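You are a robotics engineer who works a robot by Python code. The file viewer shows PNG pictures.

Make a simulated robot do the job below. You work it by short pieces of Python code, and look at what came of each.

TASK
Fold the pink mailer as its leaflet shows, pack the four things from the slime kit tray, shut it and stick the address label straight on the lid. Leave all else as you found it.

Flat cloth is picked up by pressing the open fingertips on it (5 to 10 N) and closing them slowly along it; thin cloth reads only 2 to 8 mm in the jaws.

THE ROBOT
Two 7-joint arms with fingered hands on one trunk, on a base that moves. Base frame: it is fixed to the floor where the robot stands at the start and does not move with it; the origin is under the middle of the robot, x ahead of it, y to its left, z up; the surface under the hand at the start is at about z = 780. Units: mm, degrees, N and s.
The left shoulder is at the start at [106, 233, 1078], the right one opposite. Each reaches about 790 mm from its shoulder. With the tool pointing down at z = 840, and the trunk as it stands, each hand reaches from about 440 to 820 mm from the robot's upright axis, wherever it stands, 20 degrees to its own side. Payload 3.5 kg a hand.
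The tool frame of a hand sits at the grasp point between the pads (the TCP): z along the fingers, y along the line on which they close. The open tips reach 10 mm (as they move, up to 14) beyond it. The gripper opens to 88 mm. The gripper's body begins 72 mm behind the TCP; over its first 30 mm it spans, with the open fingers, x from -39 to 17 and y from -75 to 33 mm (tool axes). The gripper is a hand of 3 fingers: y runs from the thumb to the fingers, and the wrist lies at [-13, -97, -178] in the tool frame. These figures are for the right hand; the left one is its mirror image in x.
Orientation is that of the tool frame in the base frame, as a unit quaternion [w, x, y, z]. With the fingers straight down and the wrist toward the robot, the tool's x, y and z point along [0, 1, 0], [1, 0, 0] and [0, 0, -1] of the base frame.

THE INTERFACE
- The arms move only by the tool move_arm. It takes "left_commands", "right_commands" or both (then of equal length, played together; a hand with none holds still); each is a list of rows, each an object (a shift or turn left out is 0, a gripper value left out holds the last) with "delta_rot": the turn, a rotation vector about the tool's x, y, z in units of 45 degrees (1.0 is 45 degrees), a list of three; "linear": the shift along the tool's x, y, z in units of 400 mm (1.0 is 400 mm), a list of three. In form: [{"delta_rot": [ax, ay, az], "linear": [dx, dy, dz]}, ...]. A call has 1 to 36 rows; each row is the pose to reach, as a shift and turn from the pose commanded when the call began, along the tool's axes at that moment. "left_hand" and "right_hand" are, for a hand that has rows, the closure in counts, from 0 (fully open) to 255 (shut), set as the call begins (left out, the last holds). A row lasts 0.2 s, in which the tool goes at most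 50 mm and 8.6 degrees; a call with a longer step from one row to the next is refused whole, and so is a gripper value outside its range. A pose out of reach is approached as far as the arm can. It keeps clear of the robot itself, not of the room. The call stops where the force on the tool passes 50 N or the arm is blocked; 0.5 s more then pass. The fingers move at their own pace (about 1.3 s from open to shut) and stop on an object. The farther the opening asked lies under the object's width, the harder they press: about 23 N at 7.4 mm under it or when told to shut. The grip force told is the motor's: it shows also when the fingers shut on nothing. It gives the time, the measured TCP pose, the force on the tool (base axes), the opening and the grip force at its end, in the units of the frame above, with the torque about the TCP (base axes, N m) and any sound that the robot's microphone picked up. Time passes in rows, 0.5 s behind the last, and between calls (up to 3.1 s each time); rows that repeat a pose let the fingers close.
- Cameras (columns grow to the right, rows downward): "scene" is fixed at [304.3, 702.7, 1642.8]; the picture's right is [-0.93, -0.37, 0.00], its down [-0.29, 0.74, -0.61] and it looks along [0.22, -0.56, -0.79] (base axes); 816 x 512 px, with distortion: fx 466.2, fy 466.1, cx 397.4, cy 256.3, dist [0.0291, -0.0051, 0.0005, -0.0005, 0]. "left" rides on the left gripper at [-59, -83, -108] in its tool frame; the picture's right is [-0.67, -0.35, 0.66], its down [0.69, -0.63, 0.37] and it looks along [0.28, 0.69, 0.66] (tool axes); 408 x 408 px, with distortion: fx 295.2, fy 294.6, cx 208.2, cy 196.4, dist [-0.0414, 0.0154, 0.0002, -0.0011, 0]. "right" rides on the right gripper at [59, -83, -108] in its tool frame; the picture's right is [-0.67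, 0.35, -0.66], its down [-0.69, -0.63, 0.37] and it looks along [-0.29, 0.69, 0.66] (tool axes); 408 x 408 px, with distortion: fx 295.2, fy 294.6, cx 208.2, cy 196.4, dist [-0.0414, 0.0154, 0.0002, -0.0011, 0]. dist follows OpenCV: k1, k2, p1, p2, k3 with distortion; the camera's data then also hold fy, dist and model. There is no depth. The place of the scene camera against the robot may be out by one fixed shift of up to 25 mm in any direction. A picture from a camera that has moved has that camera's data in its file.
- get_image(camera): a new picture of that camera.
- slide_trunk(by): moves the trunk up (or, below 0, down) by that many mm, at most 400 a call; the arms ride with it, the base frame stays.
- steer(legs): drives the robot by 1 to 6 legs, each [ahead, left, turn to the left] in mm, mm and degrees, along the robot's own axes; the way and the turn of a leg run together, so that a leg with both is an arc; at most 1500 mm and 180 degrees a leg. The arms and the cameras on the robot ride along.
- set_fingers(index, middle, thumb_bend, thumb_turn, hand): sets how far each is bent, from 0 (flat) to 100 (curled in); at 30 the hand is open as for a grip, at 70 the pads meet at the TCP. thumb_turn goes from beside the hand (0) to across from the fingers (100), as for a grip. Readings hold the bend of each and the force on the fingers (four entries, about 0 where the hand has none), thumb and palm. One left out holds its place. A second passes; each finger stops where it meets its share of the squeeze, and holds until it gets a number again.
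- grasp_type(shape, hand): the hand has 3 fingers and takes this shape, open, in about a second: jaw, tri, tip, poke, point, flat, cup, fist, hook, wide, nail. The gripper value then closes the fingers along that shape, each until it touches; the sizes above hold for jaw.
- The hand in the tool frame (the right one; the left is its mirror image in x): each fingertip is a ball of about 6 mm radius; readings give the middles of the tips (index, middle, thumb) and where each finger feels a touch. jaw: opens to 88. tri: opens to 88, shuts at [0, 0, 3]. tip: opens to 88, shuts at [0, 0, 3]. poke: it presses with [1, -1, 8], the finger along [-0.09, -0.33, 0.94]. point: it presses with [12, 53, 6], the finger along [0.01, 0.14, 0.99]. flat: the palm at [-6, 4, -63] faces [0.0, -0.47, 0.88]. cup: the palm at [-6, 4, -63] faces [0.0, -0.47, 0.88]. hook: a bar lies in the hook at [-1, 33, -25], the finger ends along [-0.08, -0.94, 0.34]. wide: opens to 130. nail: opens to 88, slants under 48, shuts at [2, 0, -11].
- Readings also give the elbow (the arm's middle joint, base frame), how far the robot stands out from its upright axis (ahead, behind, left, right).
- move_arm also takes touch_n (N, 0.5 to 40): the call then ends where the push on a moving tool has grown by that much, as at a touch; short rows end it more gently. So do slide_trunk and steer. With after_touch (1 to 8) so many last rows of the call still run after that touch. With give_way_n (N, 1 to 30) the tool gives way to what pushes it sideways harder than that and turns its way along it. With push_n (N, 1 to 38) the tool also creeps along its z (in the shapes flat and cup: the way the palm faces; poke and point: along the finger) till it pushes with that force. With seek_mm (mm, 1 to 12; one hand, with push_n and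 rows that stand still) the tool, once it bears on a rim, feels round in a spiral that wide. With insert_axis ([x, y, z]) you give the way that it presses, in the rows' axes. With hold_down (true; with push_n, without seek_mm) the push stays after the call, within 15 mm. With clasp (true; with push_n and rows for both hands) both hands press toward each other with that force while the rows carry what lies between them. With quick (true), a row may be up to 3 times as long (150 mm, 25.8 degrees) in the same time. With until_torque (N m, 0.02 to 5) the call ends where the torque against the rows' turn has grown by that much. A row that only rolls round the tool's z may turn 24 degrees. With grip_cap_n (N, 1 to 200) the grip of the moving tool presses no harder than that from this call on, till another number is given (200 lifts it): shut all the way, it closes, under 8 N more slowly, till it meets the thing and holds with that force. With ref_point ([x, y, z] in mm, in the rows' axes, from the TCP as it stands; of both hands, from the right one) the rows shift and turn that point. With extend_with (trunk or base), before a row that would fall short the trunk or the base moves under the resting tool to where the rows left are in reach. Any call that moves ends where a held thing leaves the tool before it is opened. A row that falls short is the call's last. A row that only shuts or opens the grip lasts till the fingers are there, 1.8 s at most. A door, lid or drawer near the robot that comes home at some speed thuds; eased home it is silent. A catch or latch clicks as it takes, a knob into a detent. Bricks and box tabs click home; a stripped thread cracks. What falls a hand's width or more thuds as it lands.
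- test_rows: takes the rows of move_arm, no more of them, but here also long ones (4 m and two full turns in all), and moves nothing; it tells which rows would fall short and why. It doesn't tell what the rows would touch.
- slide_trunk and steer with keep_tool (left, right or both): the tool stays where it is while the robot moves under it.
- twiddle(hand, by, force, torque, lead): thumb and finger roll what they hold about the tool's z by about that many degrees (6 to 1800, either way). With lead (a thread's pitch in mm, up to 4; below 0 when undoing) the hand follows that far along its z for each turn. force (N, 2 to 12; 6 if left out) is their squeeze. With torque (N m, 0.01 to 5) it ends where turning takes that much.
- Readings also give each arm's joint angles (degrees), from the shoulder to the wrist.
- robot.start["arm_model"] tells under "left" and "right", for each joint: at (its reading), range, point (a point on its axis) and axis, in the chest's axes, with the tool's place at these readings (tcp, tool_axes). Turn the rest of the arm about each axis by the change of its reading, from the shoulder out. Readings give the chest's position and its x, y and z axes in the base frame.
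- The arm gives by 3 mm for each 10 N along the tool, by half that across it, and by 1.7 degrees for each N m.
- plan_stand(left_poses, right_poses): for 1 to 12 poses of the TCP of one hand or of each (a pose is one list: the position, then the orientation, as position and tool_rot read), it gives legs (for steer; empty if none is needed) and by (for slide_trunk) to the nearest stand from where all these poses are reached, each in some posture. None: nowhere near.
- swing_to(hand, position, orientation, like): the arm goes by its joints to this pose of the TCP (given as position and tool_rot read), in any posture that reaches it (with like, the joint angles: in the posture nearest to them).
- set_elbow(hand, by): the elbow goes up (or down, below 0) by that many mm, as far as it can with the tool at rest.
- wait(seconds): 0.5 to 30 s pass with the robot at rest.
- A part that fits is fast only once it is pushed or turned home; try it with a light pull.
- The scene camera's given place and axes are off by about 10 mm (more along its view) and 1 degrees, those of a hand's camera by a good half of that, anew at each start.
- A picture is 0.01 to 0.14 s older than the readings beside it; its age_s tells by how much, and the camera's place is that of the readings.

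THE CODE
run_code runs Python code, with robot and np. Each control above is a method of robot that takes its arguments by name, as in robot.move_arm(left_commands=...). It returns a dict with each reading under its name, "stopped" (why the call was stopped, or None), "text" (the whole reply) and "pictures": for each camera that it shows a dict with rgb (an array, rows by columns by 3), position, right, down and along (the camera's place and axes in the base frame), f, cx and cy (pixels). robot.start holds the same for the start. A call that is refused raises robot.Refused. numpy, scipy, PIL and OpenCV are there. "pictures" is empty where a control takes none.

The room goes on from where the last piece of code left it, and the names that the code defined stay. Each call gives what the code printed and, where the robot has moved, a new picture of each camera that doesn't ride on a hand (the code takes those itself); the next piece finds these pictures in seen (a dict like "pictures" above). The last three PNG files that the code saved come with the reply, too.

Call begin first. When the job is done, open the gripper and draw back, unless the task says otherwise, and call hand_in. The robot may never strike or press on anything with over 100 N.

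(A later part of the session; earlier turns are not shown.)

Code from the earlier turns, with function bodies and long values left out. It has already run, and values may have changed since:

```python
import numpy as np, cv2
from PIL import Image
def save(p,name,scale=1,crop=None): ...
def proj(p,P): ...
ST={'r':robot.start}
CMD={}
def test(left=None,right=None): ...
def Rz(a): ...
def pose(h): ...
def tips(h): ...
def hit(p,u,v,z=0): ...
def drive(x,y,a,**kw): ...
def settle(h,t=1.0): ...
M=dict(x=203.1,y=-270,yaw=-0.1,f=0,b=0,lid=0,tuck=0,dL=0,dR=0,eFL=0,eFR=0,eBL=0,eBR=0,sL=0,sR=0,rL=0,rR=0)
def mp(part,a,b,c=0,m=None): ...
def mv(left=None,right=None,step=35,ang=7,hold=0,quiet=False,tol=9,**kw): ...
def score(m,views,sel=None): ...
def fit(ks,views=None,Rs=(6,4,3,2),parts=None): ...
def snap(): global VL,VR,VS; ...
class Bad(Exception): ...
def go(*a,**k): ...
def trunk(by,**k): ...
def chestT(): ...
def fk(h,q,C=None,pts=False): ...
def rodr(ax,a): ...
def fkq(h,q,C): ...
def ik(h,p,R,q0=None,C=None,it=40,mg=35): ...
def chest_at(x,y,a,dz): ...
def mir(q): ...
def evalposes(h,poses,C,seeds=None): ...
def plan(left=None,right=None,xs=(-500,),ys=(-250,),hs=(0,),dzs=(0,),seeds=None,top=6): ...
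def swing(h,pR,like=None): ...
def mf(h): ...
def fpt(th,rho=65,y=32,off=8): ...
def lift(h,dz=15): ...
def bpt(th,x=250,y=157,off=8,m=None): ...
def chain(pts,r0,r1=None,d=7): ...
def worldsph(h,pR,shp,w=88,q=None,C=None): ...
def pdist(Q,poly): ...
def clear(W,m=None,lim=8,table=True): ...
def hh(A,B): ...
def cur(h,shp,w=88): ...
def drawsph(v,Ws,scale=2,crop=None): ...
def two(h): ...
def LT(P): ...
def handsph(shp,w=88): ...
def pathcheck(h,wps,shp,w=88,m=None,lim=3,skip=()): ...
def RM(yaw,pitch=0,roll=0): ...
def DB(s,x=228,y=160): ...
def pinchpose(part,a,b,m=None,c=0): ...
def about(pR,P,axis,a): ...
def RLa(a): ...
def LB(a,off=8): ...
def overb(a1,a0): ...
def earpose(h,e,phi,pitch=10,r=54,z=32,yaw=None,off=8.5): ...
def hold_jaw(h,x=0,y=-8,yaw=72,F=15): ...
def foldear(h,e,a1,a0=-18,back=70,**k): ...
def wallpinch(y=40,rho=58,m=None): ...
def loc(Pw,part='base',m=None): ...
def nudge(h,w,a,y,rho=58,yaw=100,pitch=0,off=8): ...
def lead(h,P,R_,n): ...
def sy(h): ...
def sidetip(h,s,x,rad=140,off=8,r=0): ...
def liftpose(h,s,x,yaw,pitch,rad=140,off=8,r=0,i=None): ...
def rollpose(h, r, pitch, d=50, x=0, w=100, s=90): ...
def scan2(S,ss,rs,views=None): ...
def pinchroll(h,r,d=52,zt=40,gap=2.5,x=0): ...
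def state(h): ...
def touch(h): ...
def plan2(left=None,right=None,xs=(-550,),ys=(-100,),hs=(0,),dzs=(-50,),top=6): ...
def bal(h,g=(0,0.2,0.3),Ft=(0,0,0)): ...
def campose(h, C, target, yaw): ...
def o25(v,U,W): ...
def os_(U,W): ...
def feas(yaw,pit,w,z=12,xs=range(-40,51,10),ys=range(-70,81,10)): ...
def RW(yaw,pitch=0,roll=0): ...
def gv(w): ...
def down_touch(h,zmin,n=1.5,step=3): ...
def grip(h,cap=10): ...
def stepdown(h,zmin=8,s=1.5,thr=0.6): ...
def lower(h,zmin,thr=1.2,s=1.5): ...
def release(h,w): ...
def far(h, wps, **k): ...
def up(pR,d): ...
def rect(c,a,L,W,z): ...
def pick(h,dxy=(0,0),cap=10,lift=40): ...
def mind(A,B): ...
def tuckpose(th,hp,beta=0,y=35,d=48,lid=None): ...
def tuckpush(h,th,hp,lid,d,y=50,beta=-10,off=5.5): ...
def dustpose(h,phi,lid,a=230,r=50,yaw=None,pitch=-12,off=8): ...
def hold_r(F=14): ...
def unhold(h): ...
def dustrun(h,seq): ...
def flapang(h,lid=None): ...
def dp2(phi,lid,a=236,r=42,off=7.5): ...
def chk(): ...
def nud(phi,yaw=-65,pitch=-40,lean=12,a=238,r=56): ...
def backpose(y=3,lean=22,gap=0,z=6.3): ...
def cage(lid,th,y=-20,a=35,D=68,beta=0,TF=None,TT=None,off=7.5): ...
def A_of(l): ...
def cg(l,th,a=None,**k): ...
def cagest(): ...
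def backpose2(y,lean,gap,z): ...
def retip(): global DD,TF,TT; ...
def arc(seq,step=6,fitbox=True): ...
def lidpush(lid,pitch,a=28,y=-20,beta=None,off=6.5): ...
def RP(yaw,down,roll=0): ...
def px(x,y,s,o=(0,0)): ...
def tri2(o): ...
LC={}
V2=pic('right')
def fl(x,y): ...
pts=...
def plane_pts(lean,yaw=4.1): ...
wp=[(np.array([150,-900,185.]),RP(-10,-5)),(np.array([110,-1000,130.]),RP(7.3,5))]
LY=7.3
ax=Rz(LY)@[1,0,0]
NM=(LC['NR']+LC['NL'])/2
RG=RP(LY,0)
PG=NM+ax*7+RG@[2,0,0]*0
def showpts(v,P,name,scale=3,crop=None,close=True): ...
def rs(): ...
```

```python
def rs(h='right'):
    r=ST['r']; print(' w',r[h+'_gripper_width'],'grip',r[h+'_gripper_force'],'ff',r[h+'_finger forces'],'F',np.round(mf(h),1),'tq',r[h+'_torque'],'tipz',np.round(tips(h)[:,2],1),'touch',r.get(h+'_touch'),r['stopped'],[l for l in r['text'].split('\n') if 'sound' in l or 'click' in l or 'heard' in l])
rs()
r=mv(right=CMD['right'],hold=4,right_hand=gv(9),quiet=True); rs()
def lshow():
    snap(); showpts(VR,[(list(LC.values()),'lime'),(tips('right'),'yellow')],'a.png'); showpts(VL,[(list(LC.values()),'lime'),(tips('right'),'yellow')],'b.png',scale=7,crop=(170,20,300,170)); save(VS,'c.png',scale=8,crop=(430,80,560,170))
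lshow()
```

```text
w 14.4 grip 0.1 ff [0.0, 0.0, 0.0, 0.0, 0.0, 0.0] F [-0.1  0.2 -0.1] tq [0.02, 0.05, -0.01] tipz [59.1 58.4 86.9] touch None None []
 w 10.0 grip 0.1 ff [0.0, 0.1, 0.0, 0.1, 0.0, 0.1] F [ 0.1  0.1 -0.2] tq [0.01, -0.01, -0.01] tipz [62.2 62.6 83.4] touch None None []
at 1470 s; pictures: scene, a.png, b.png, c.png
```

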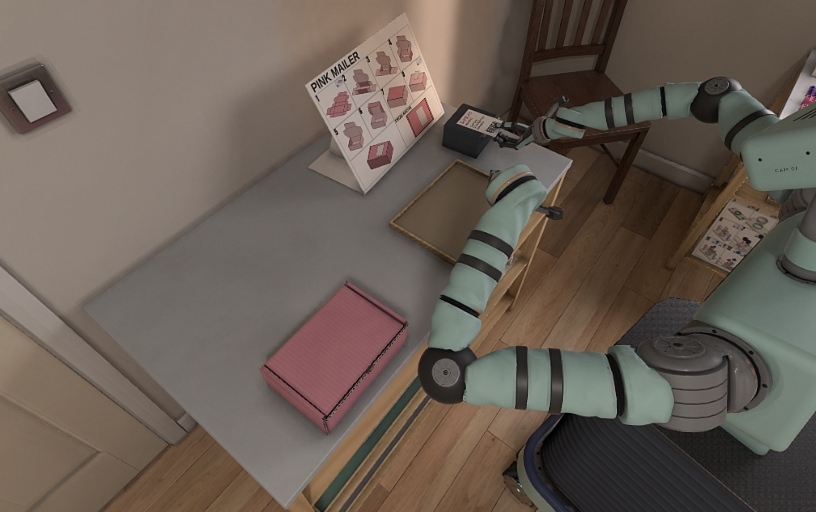

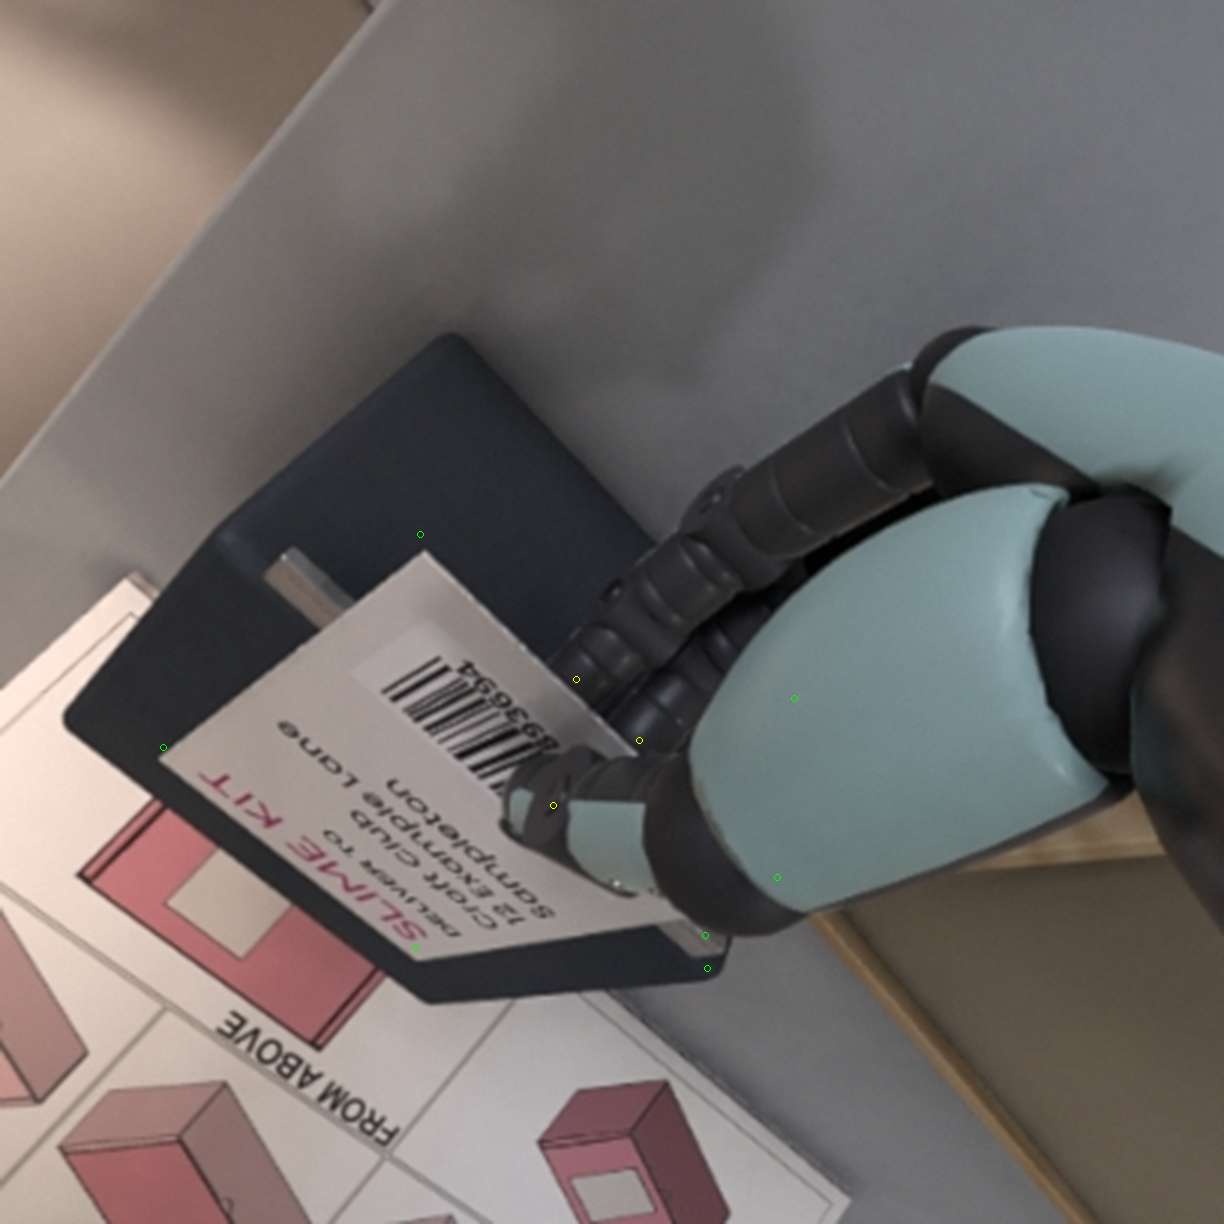

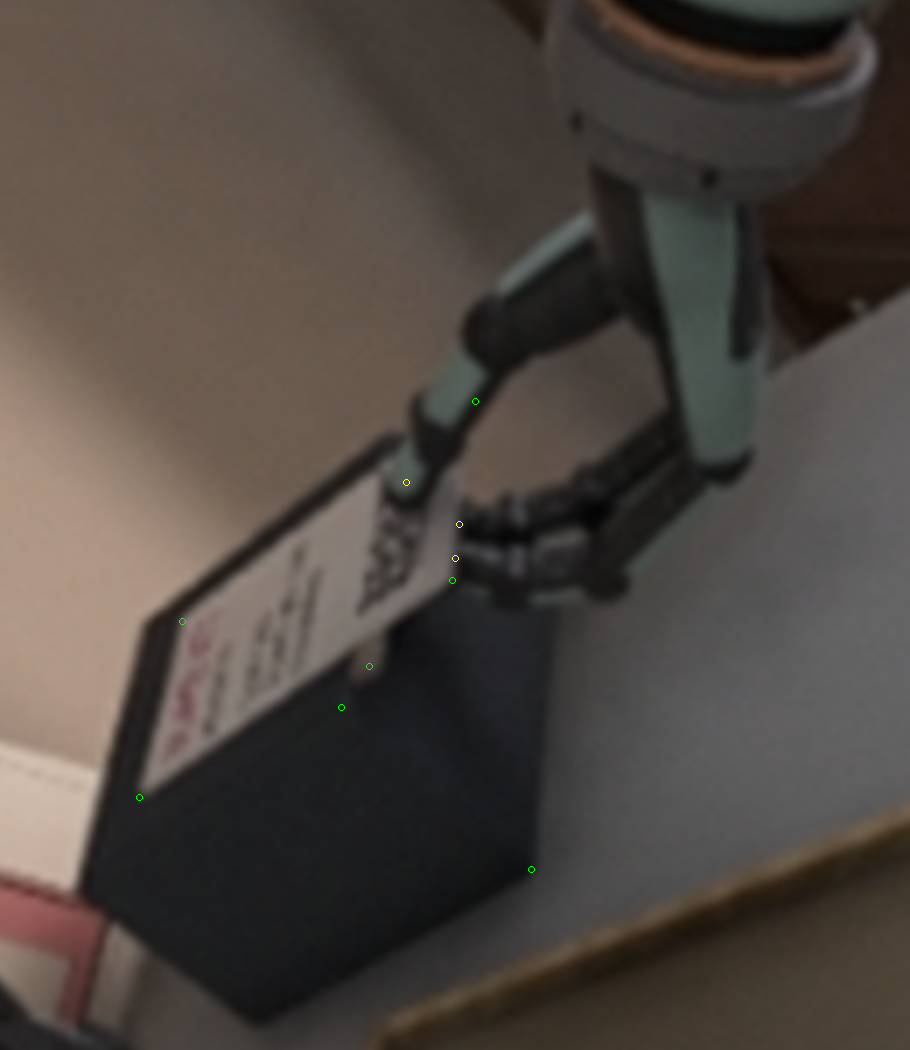

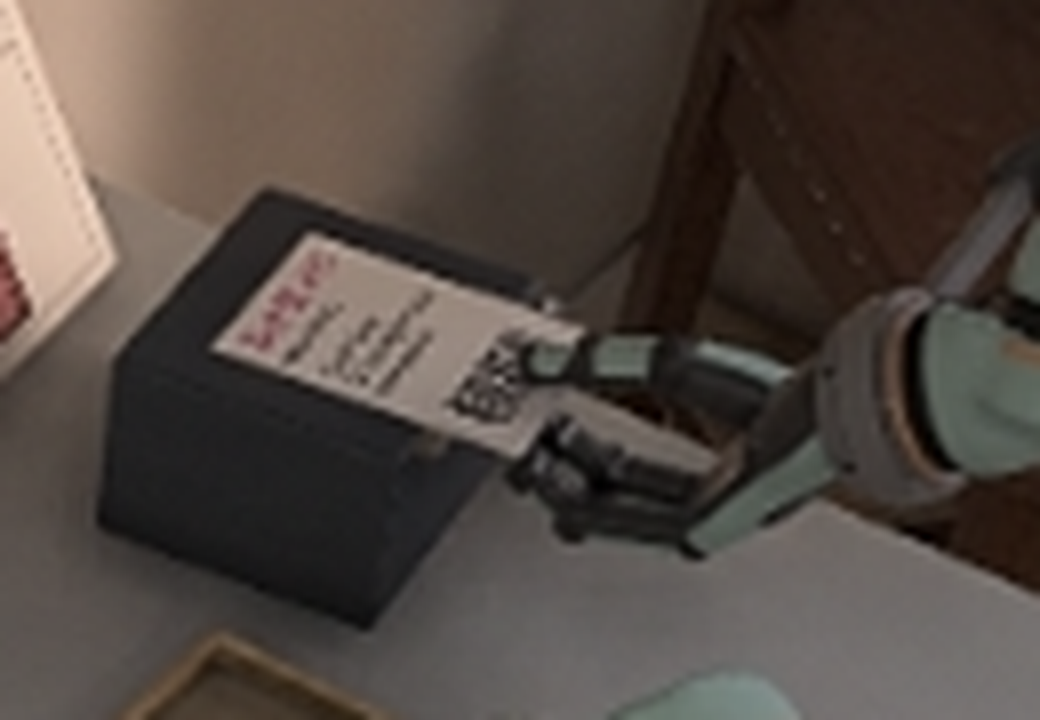

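```python
go(right=(CMD['right'][0]+ax*2,None),step=3,hold=2); rs()
r=mv(right=CMD['right'],hold=8,right_hand=255,grip_cap_n=10,quiet=True); rs(); print(ST['r']['right_fingertips'])
lshow()
```

```text
w 10.0 grip 0.0 ff [0.0, 0.0, 0.0, 0.1, 0.0, 0.0] F [ 0.2 -0.1  0.6] tq [0.0, 0.01, 0.03] tipz [62.  62.4 83.2] touch None None []
 w 0.0 grip 10.2 ff [3.8, 2.7, 0.1, 0.0, 9.6, 0.0] F [ 0.4 -0.2  1.8] tq [0.0, -0.03, 0.02] tipz [71.8 72.  80.4] touch [[4.4, -1.7, 2.1], [-8.8, -2.3, 2.8], [-0.7, -1.5, 1.8]] None []
[[3.7, 1.9, 1.8], [-8.9, 1.7, 2.9], [0.2, -6.7, 2.4]]
at 1473 s; pictures: scene, a.png, b.png, c.png
```

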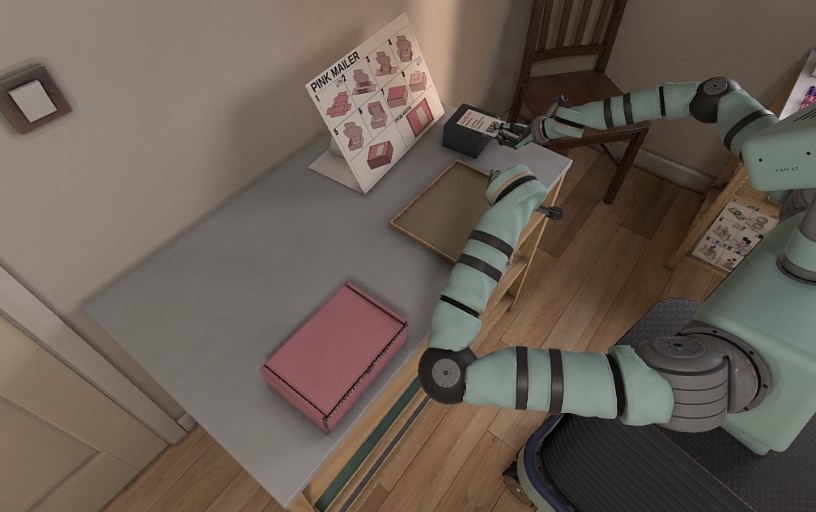

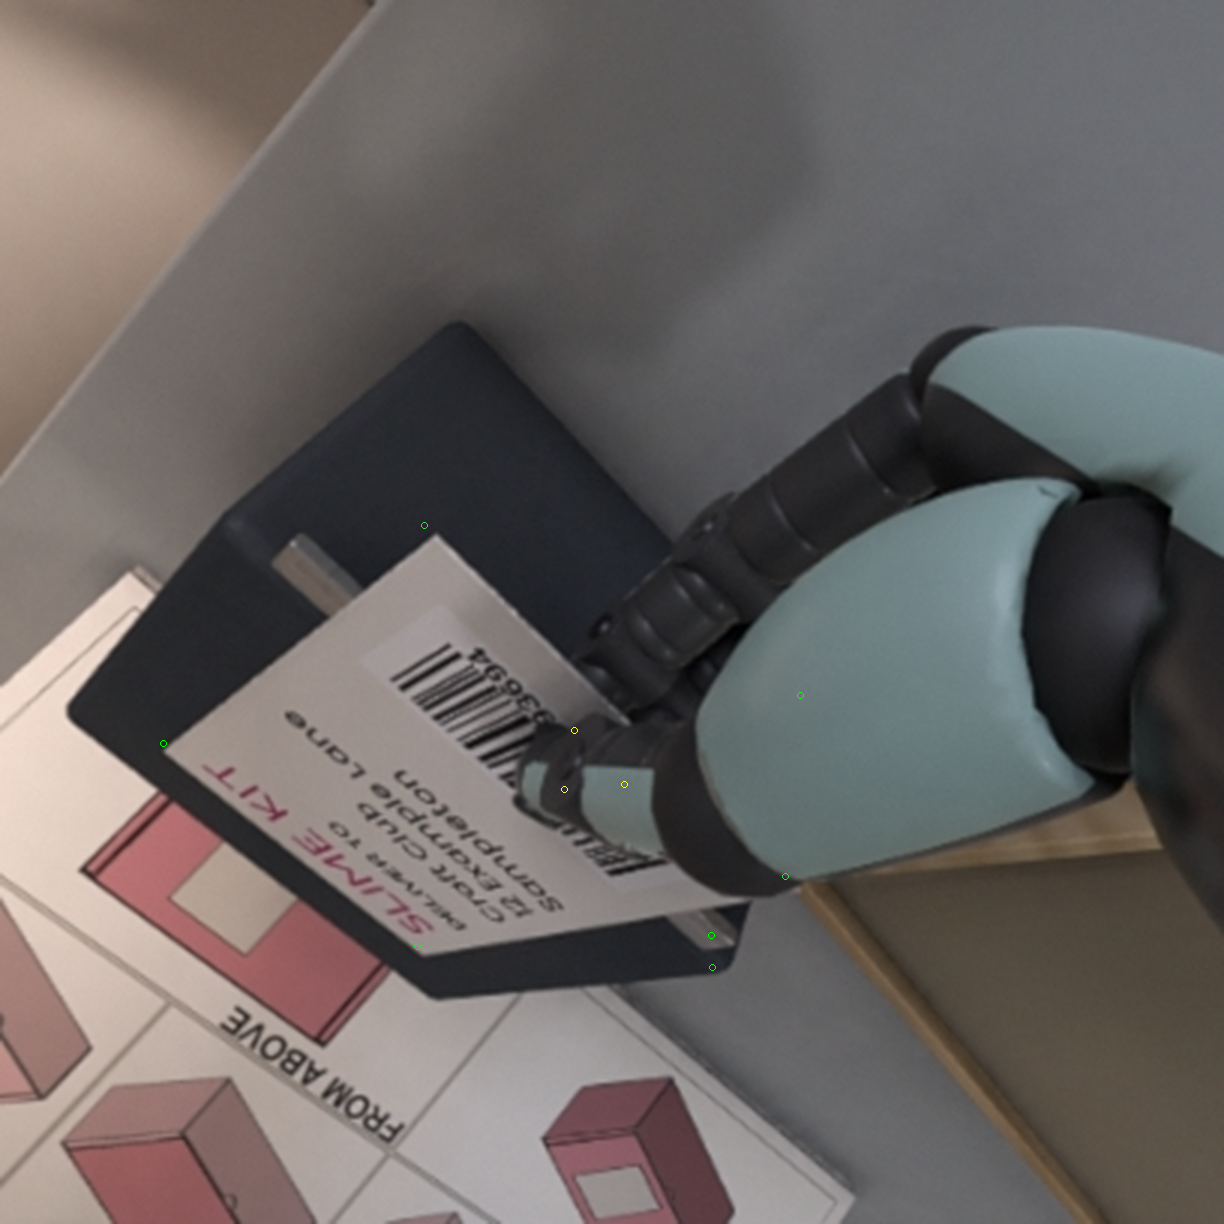

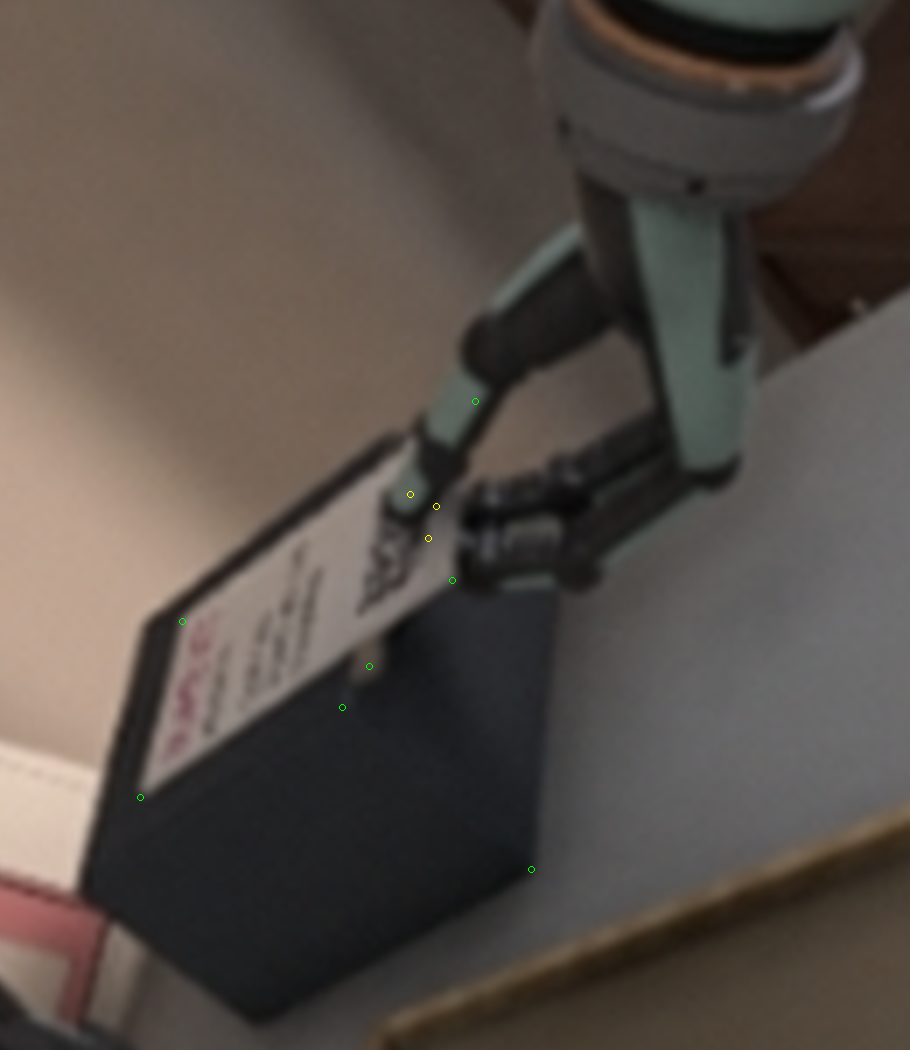

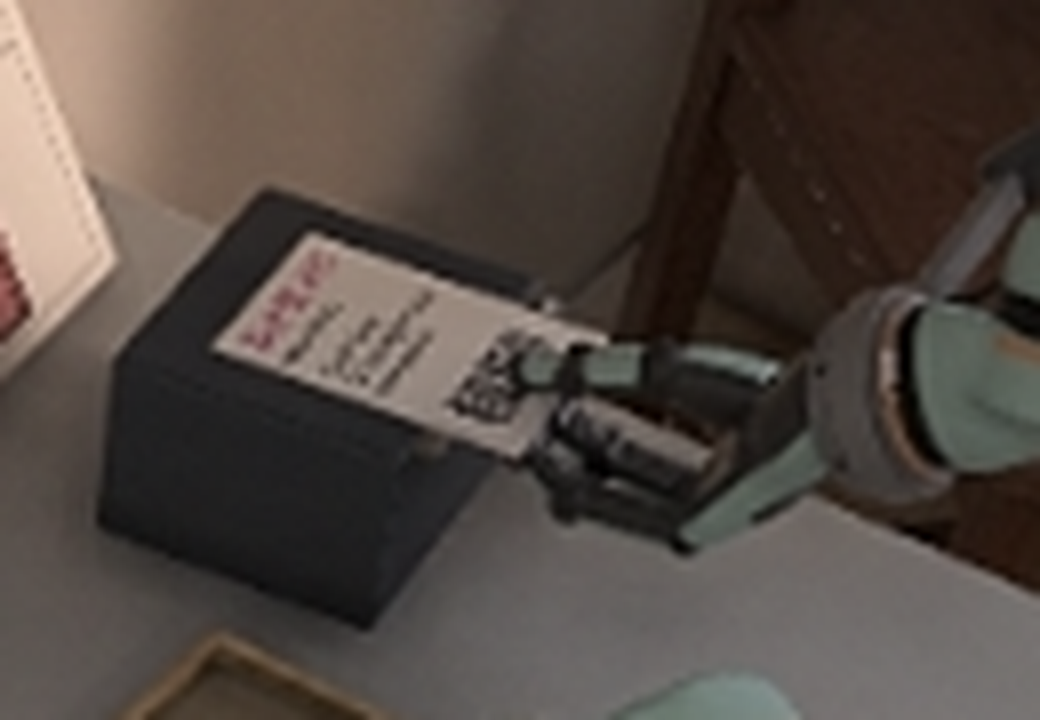

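```python
c0=(CMD['right'][0].copy(),CMD['right'][1].copy())
for dz,dx,dn in ((3,0,1.5),(6,0,3),(10,0.5,5)):
    r=mv(right=(c0[0]+[0,0,dz]-ax*dx,RP(LY,dn)),step=2,hold=2,quiet=True); rs()
    if np.linalg.norm(mf('right'))>6: break
lshow()
```

```text
w 0.0 grip 10.0 ff [5.0, 3.3, 0.1, 0.0, 8.3, 0.0] F [ 0.  -0.  -0.1] tq [-0.03, 0.01, 0.01] tipz [74.4 73.3 83.6] touch [[3.9, -1.0, 2.5], [-8.2, -0.6, 2.7], [-0.4, -1.9, 2.8]] None []
 w 0.0 grip 9.6 ff [5.0, 3.6, 0.0, 0.0, 8.7, 0.0] F [-0.7 -0.2 -0.1] tq [0.0, 0.03, 0.01] tipz [75.6 76.3 84.8] touch [[4.1, -1.7, 2.2], [-7.6, -1.6, 1.2], [-0.3, -2.1, 1.9]] None []
 w 0.0 grip 9.6 ff [4.9, 3.6, 0.0, 0.0, 8.6, 0.0] F [-0.3  0.  -0.3] tq [0.0, -0.01, -0.03] tipz [78.  78.6 87.1] touch [[4.0, -1.1, 1.7], [-7.5, -2.0, 2.2], [0.0, -2.0, 2.6]] None []
at 1476 s; pictures: scene, a.png, b.png, c.png
```

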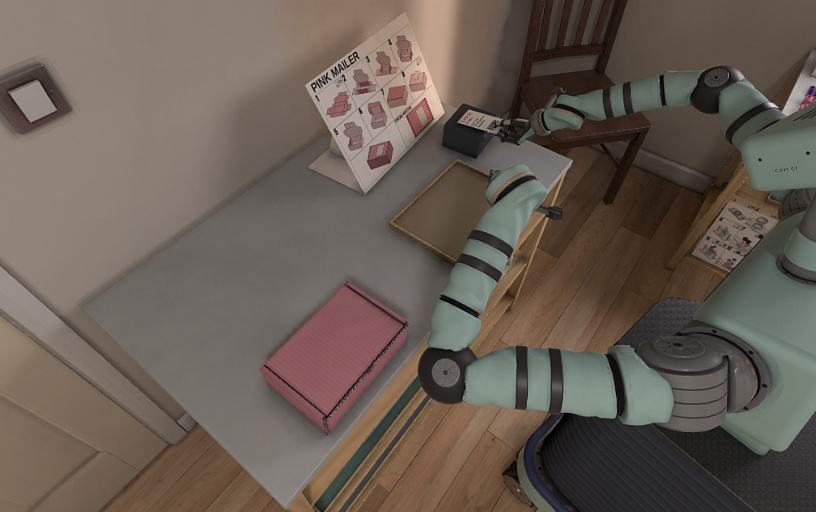

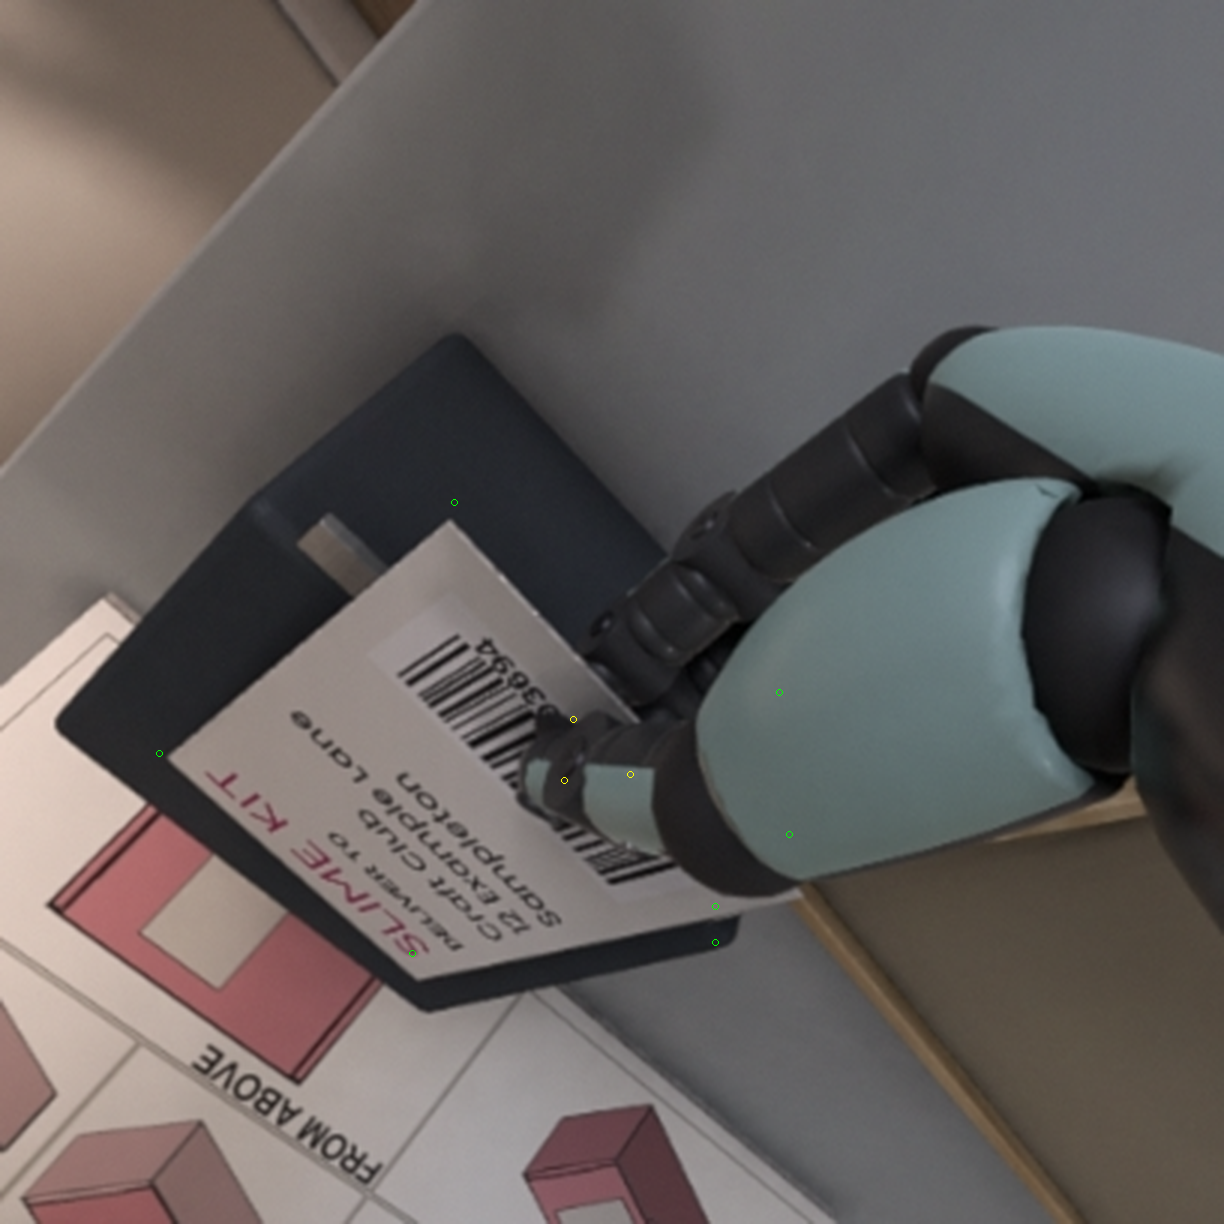

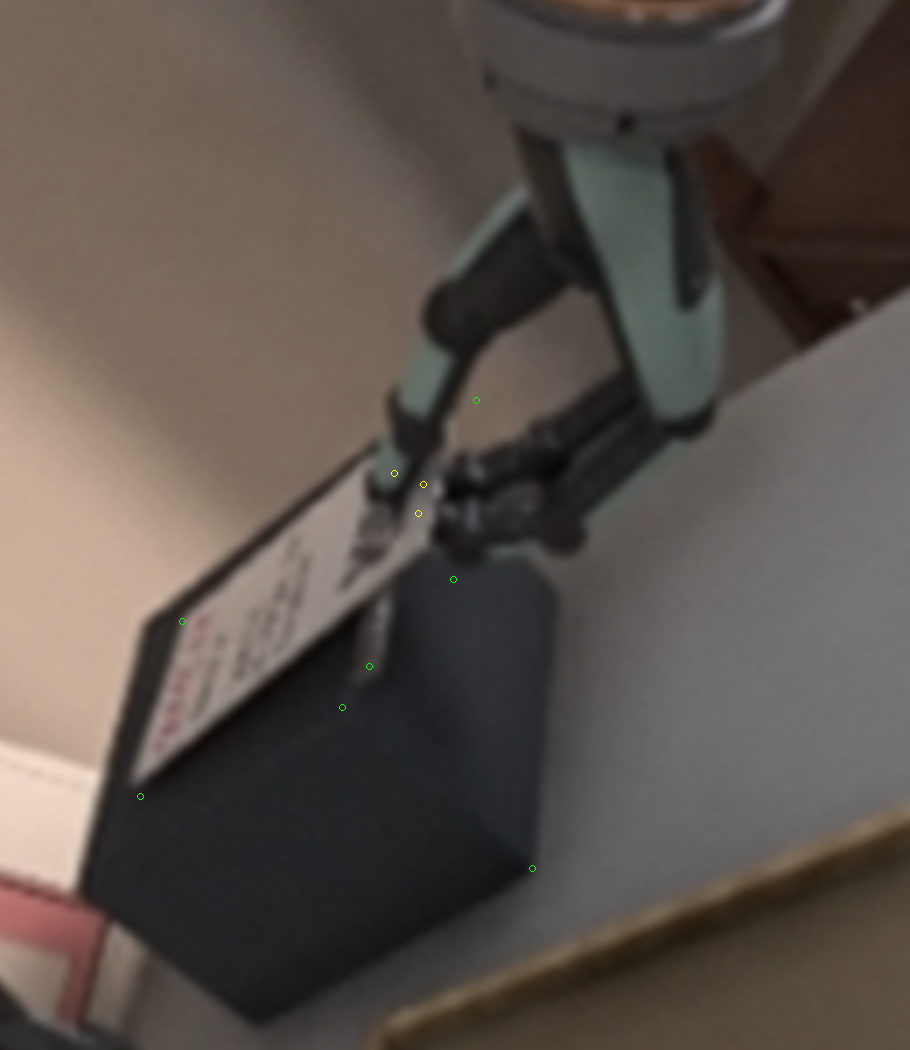

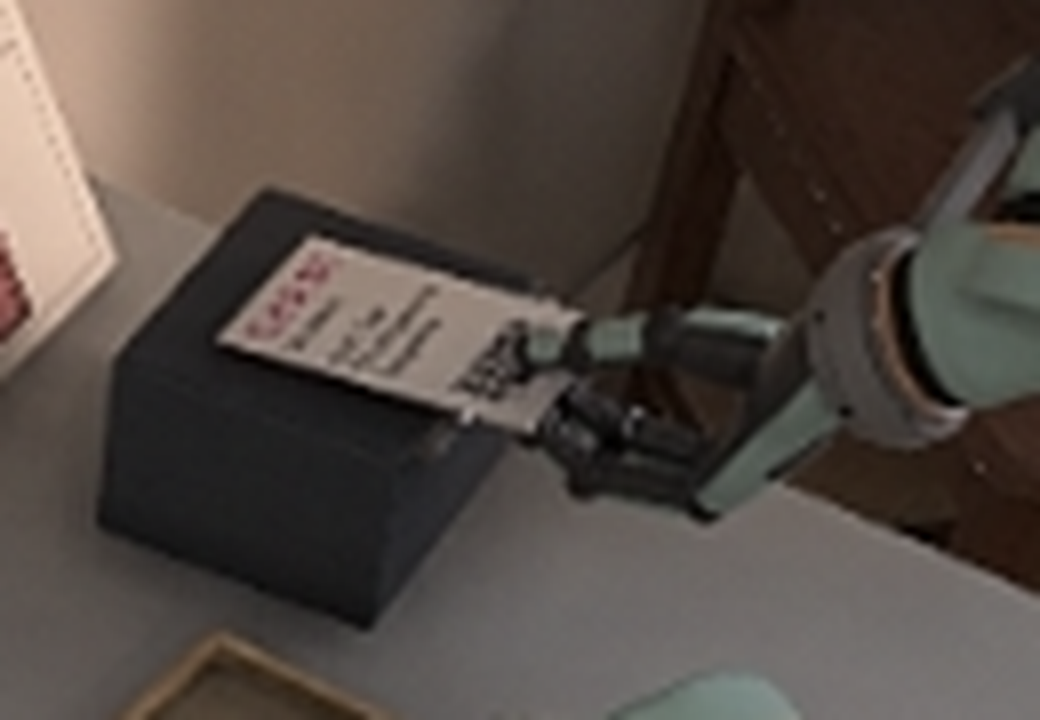

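```python
c=CMD['right']
r=mv(right=[(c[0]+[0,0,12],None)],step=4,hold=2,quiet=True); rs()
r=mv(right=[(c[0]+[-15,0,45],None),(c[0]+[-50,10,75],RP(LY,12))],step=10,ang=3,hold=3,quiet=True); rs()
snap(); save(VR,'a.png',scale=3); save(VL,'b.png',scale=6,crop=(150,0,320,150)); save(VS,'c.png',scale=8,crop=(430,60,570,170))
```

```text
w 0.0 grip 9.7 ff [5.1, 3.4, 0.0, 0.0, 8.5, 0.1] F [-0.1  0.1  0.1] tq [0.02, -0.01, -0.02] tipz [ 91.6  92.2 100.7] touch [[4.5, -1.1, 2.1], [-7.6, -1.8, 1.9], [0.9, -1.5, 1.2]] None []
 w 0.0 grip 9.8 ff [5.2, 3.3, 0.0, 0.0, 8.4, 0.0] F [-0.2  0.2  0.2] tq [0.02, -0.01, -0.01] tipz [154.8 155.6 163.7] touch [[3.4, -1.0, 1.5], [-7.3, -1.8, 1.9], [-0.3, -2.3, 1.3]] None []
at 1480 s; pictures: scene, a.png, b.png, c.png
```

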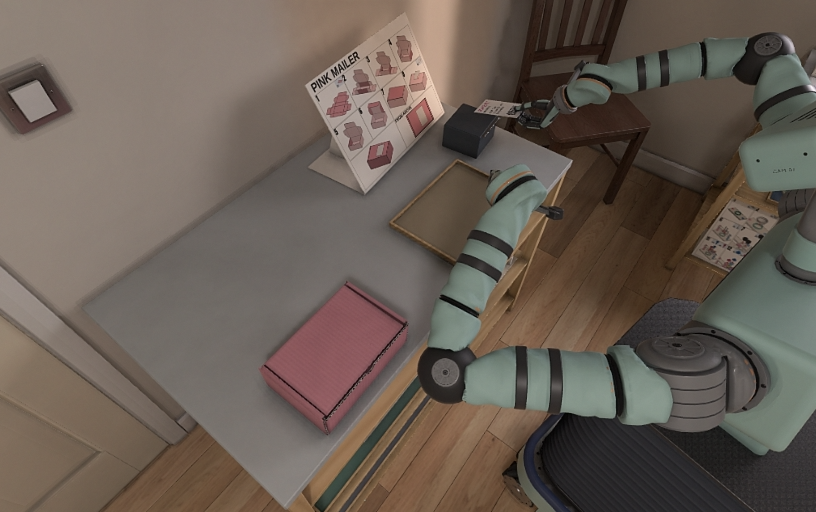

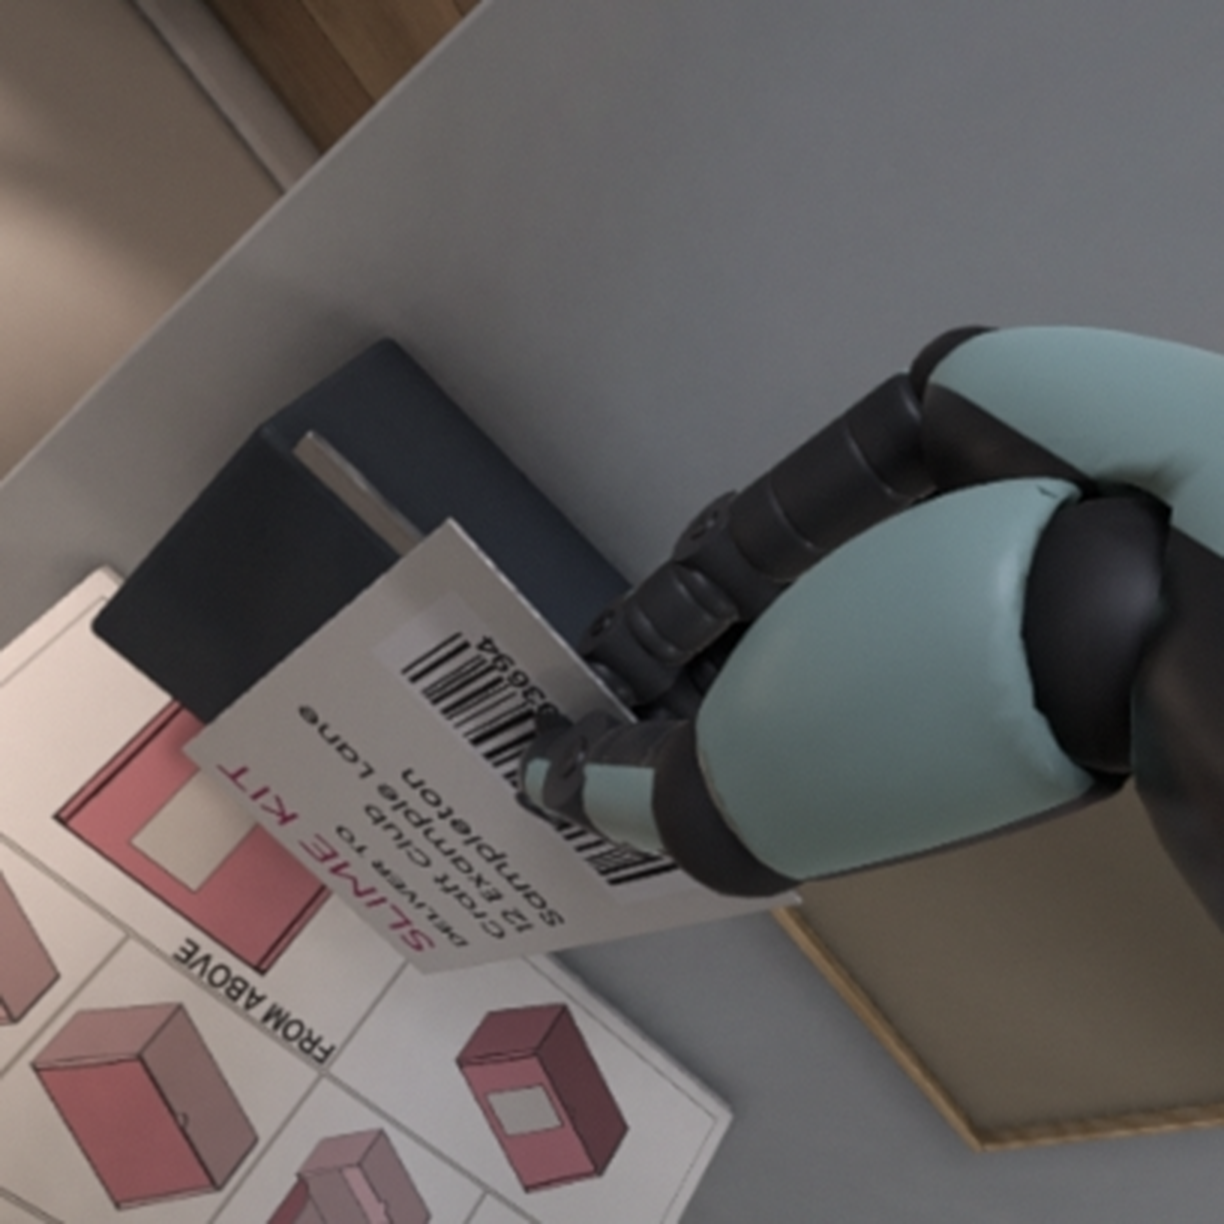

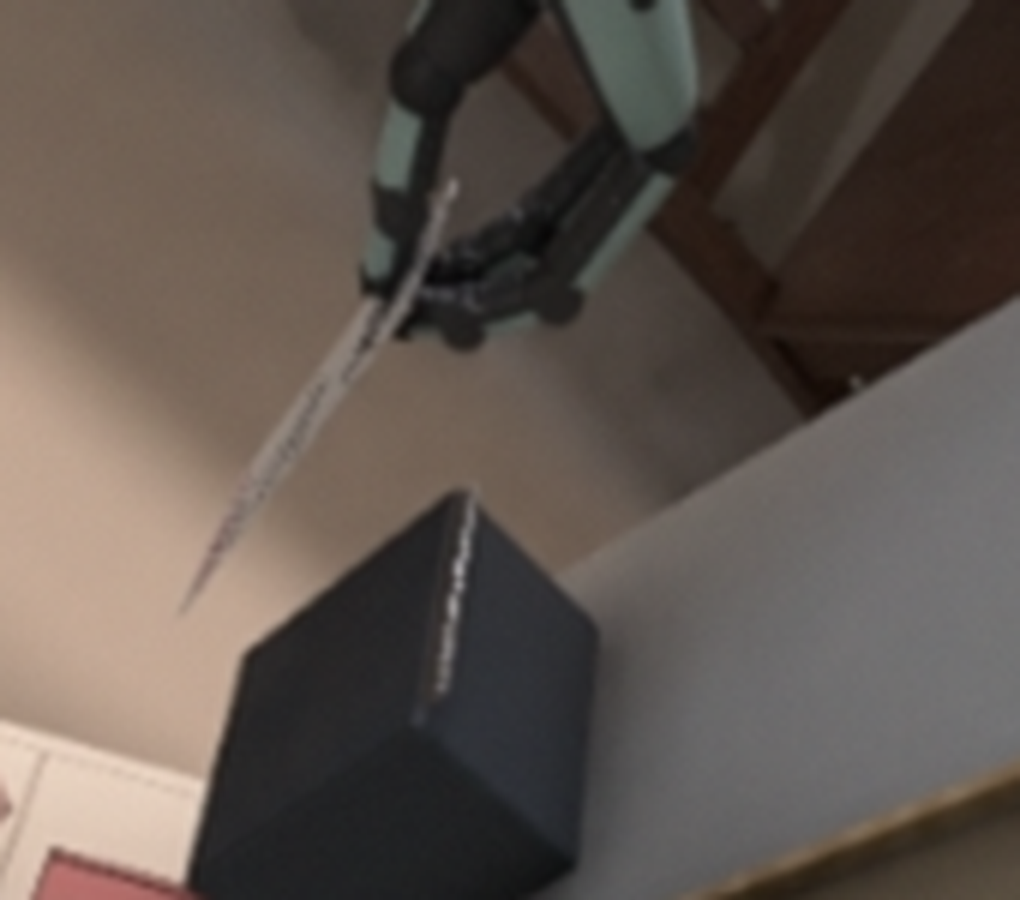

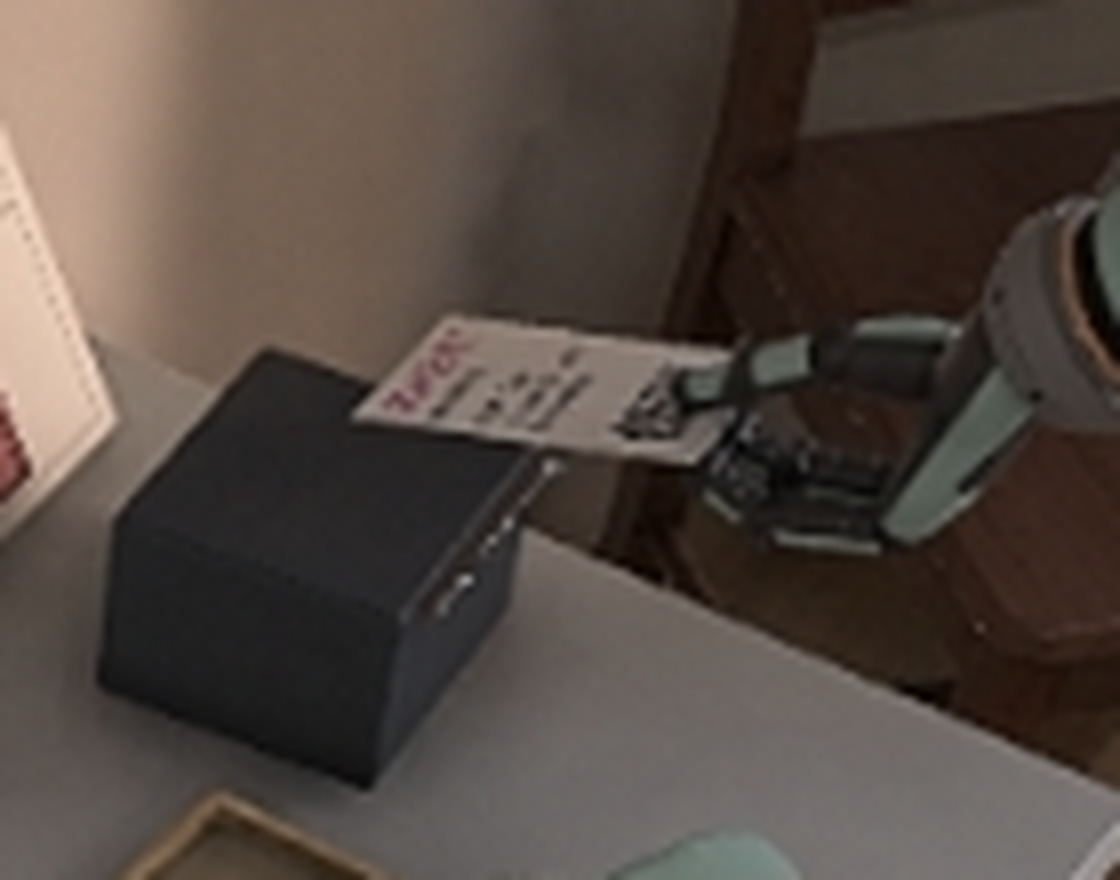

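```python
obs={'NR':[(VR,px(449,518,3)),(VL,px(455,180,6,(150,0)))],
'NL':[(VR,px(802,902,3)),(VS,px(692,465,8,(430,60)))],
'FL':[(VR,px(425,972,3)),(VS,px(350,419,8,(430,60))),(VL,px(180,615,6,(150,0)))],
'FR':[(VR,px(184,751,3)),(VS,px(449,314,8,(430,60)))]}
p_,R_=pose('right'); LH={}
for k,o in obs.items():
    P,e=tri2(o); LH[k]=R_.T@(P-p_); print(k,np.round(P,1),np.round(LH[k],1),e)
print([round(np.linalg.norm(LH[a]-LH[b]),1) for a,b in (('NR','NL'),('FR','FL'),('NR','FR'),('NL','FL'))])
Rp=[(mp('base',-50,-19.5,150),RP(M['yaw'],12)),(mp('base',-47,-19.5,100),RP(M['yaw'],20)),(mp('base',-110,-19.5,105),RP(M['yaw'],20))]
for ly in (-90,-75):
    Lp=[(mp('base',45,60,150),RM(ly,0)),(mp('base',45,-19.5,88),RM(ly,0)),(mp('base',-45,-19.5,88),RM(ly,0))]
    print(ly); o=plan2(Lp,Rp,xs=(-480,-540,-600),ys=(-200,-100,0,80),hs=(0,-12,-25),dzs=(0,),top=6)
```

```text
NR [  135.6 -1021.7   154.3] [38.2  5.4 -9.5] [-0.2  0.2  1.1 -0.1]
NL [ 126.2 -945.   161.5] [-39.1  -1.7 -10.8] [-0.1  0.1  0.5  0.6]
FL [ 236.1 -931.4  140.4] [-39.   -3.8 101.9] [-0.1  0.   1.2 -0.4 -0.1  0.9]
FR [  246.8 -1005.5   132.9] [ 35.9   3.2 104.9] [-0.1  0.   0.1  0.3]
[np.float64(77.6), np.float64(75.3), np.float64(114.4), np.float64(112.7)]
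-90
33 (-480, -200, -25, 0) {'left': (33, [58, 66, -19, 92, 127, -100, -2], [53, 57, -26, 111, 108, -89, 13]), 'right': (35, [135, 16, -105, 98, -129, 61, 85], [134, 15, -105, 107, -128, 63, 90])}
32 (-540, -100, -25, 0) {'left': (32, [77, 48, -28, 66, 118, -102, -7], [69, 41, -33, 84, 103, -91, 6]), 'right': (34, [130, 26, -111, 92, -124, 49, 73], [130, 27, -113, 103, -123, 50, 78])}
30 (-540, -200, -25, 0) {'left': (37, [67, 60, -22, 73, 127, -105, -10], [58, 54, -25, 96, 111, -92, 3]), 'right': (30, [132, 11, -106, 82, -120, 55, 74], [132, 12, -107, 93, -119, 57, 79])}
26 (-480, -100, -25, 0) {'left': (45, [70, 53, -28, 86, 117, -98, 4], [66, 43, -35, 99, 100, -90, 18]), 'right': (26, [133, 31, -112, 108, -133, 53, 86], [133, 31, -114, 117, -132, 55, 90])}
24 (-480, -200, -12, 0) {'left': (41, [76, 46, -31, 78, 123, -103, -5], [68, 40, -36, 97, 106, -93, 8]), 'right': (24, [136, 29, -112, 112, -134, 65, 96], [135, 27, -112, 120, -132, 65, 102])}
23 (-480, 0, -25, 0) {'left': (32, [81, 39, -33, 72, 109, -96, 5], [77, 28, -40, 81, 93, -87, 16]), 'right': (23, [128, 47, -114, 112, -135, 47, 76], [126, 49, -115, 121, -135, 52, 77])}
-75
35 (-540, -200, -12, 0) {'left': (36, [80, 42, -30, 65, 112, -98, -3], [71, 38, -36, 88, 98, -89, 14]), 'right': (35, [132, 27, -111, 98, -129, 60, 85], [131, 27, -112, 107, -127, 62, 90])}
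34 (-540, -100, -25, 0) {'left': (43, [74, 50, -28, 75, 107, -95, 9], [68, 43, -35, 91, 92, -88, 25]), 'right': (34, [130, 26, -111, 92, -124, 49, 73], [130, 27, -113, 103, -123, 50, 78])}
30 (-540, -200, -25, 0) {'left': (41, [63, 63, -21, 82, 117, -96, 4], [56, 57, -27, 103, 100, -87, 20]), 'right': (30, [132, 11, -106, 82, -120, 55, 74], [132, 12, -107, 93, -119, 57, 79])}
27 (-480, -200, -25, 0) {'left': (27, [55, 68, -18, 100, 116, -92, 13], [53, 60, -28, 117, 97, -87, 31]), 'right': (35, [135, 16, -105, 98, -129, 61, 85], [134, 15, -105, 107, -128, 63, 90])}
26 (-480, -100, -25, 0) {'left': (39, [68, 55, -29, 93, 107, -93, 21], [66, 45, -37, 105, 89, -89, 38]), 'right': (26, [133, 31, -112, 108, -133, 53, 86], [133, 31, -114, 117, -132, 55, 90])}
24 (-480, -200, -12, 0) {'left': (41, [73, 49, -31, 86, 112, -96, 10], [67, 42, -38, 103, 95, -89, 26]), 'right': (24, [136, 29, -112, 112, -134, 65, 96], [135, 27, -112, 120, -132, 65, 102])}
at 1480 s; pictures: none, as the robot has not moved
```

```python
drive(-540,-140,-22); rs(); print(np.round(pose('left')[0]),np.round(pose('right')[0]))
LP0=(mp('base',40,130,190),RM(-80,-5))
w=pathcheck('left',[LP0],'jaw',lim=10); test(left=[LP0])
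far('left',[LP0],left_hand=gv(40)); settle('left',0.8); rs()
snap(); fit('x y yaw f b lid')
def RL_(down,roll=5.3,yaw=0): return RP(M['yaw']+yaw,down,-roll)
print(np.round([RL_(0)@v for v in LH.values()],1))
wp=[(mp('base',-55,-200,165),RL_(12)),(mp('base',-50,-19.5,150),RL_(12))]
pathcheck('right',wp,'jaw',w=0,lim=10); test(right=wp+[(mp('base',-47,-19.5,100),RL_(20)),(mp('base',-110,-19.5,105),RL_(20))])
```

```text
stand [-542.2 -143.7  -22.2] None
 w 0.0 grip 10.1 ff [5.2, 3.1, 0.0, 0.1, 8.3, 0.0] F [-0.2 -0.1  0.1] tq [0.0, 0.04, -0.02] tipz [153.7 154.4 162.6] touch [[4.6, 0.0, 2.0], [-9.0, -2.0, 1.3], [0.5, -2.6, 2.2]] None []
[ -15. -232.  199.] [  65. -612.  157.]
path left margin 24 {}
every row is in reach
left fingertips at the last pose, as now bent (base frame): [[595.0, 446.0, 975.0], [608.0, 444.0, 975.0], [609.0, 544.0, 968.0]]
far err [-0.4  2.3  0.4] -> [ 0.7 -1.   0.9]
left jaw [52.0, 52.0, 52.0, 100.0] [[-5.3, 24.7, 2.9], [9.6, 26.2, 3.0], [-0.1, -25.4, 1.5]] 39.2
 w 0.0 grip 9.8 ff [5.4, 3.3, 0.1, 0.0, 8.6, 0.0] F [-0.2  0.2  0.1] tq [0.01, 0.04, 0.02] tipz [153.7 154.4 162.6] touch [[3.8, -0.7, 1.6], [-8.8, -2.5, 1.9], [-0.5, -1.9, 2.0]] None []
fit {'x': (96.5, 0.2), 'y': (-242.8, 0.1), 'yaw': (0.8, 0.1), 'f': (88.0, 0.3), 'b': (90.4, 0.2), 'lid': (91.3, 0.3)} n 913 med 0.06
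[[ -8.9 -38.6  -1.8]
 [-11.3  38.9  -1.9]
 [101.3  40.6   0.2]
 [105.4 -34.6   0.1]]
path right margin 34 {}
every row is in reach
right fingertips at the last pose, as now bent (base frame): [[418.0, 387.0, 884.0], [421.0, 400.0, 884.0], [422.0, 391.0, 892.0]]
at 1488 s; pictures: scene
```

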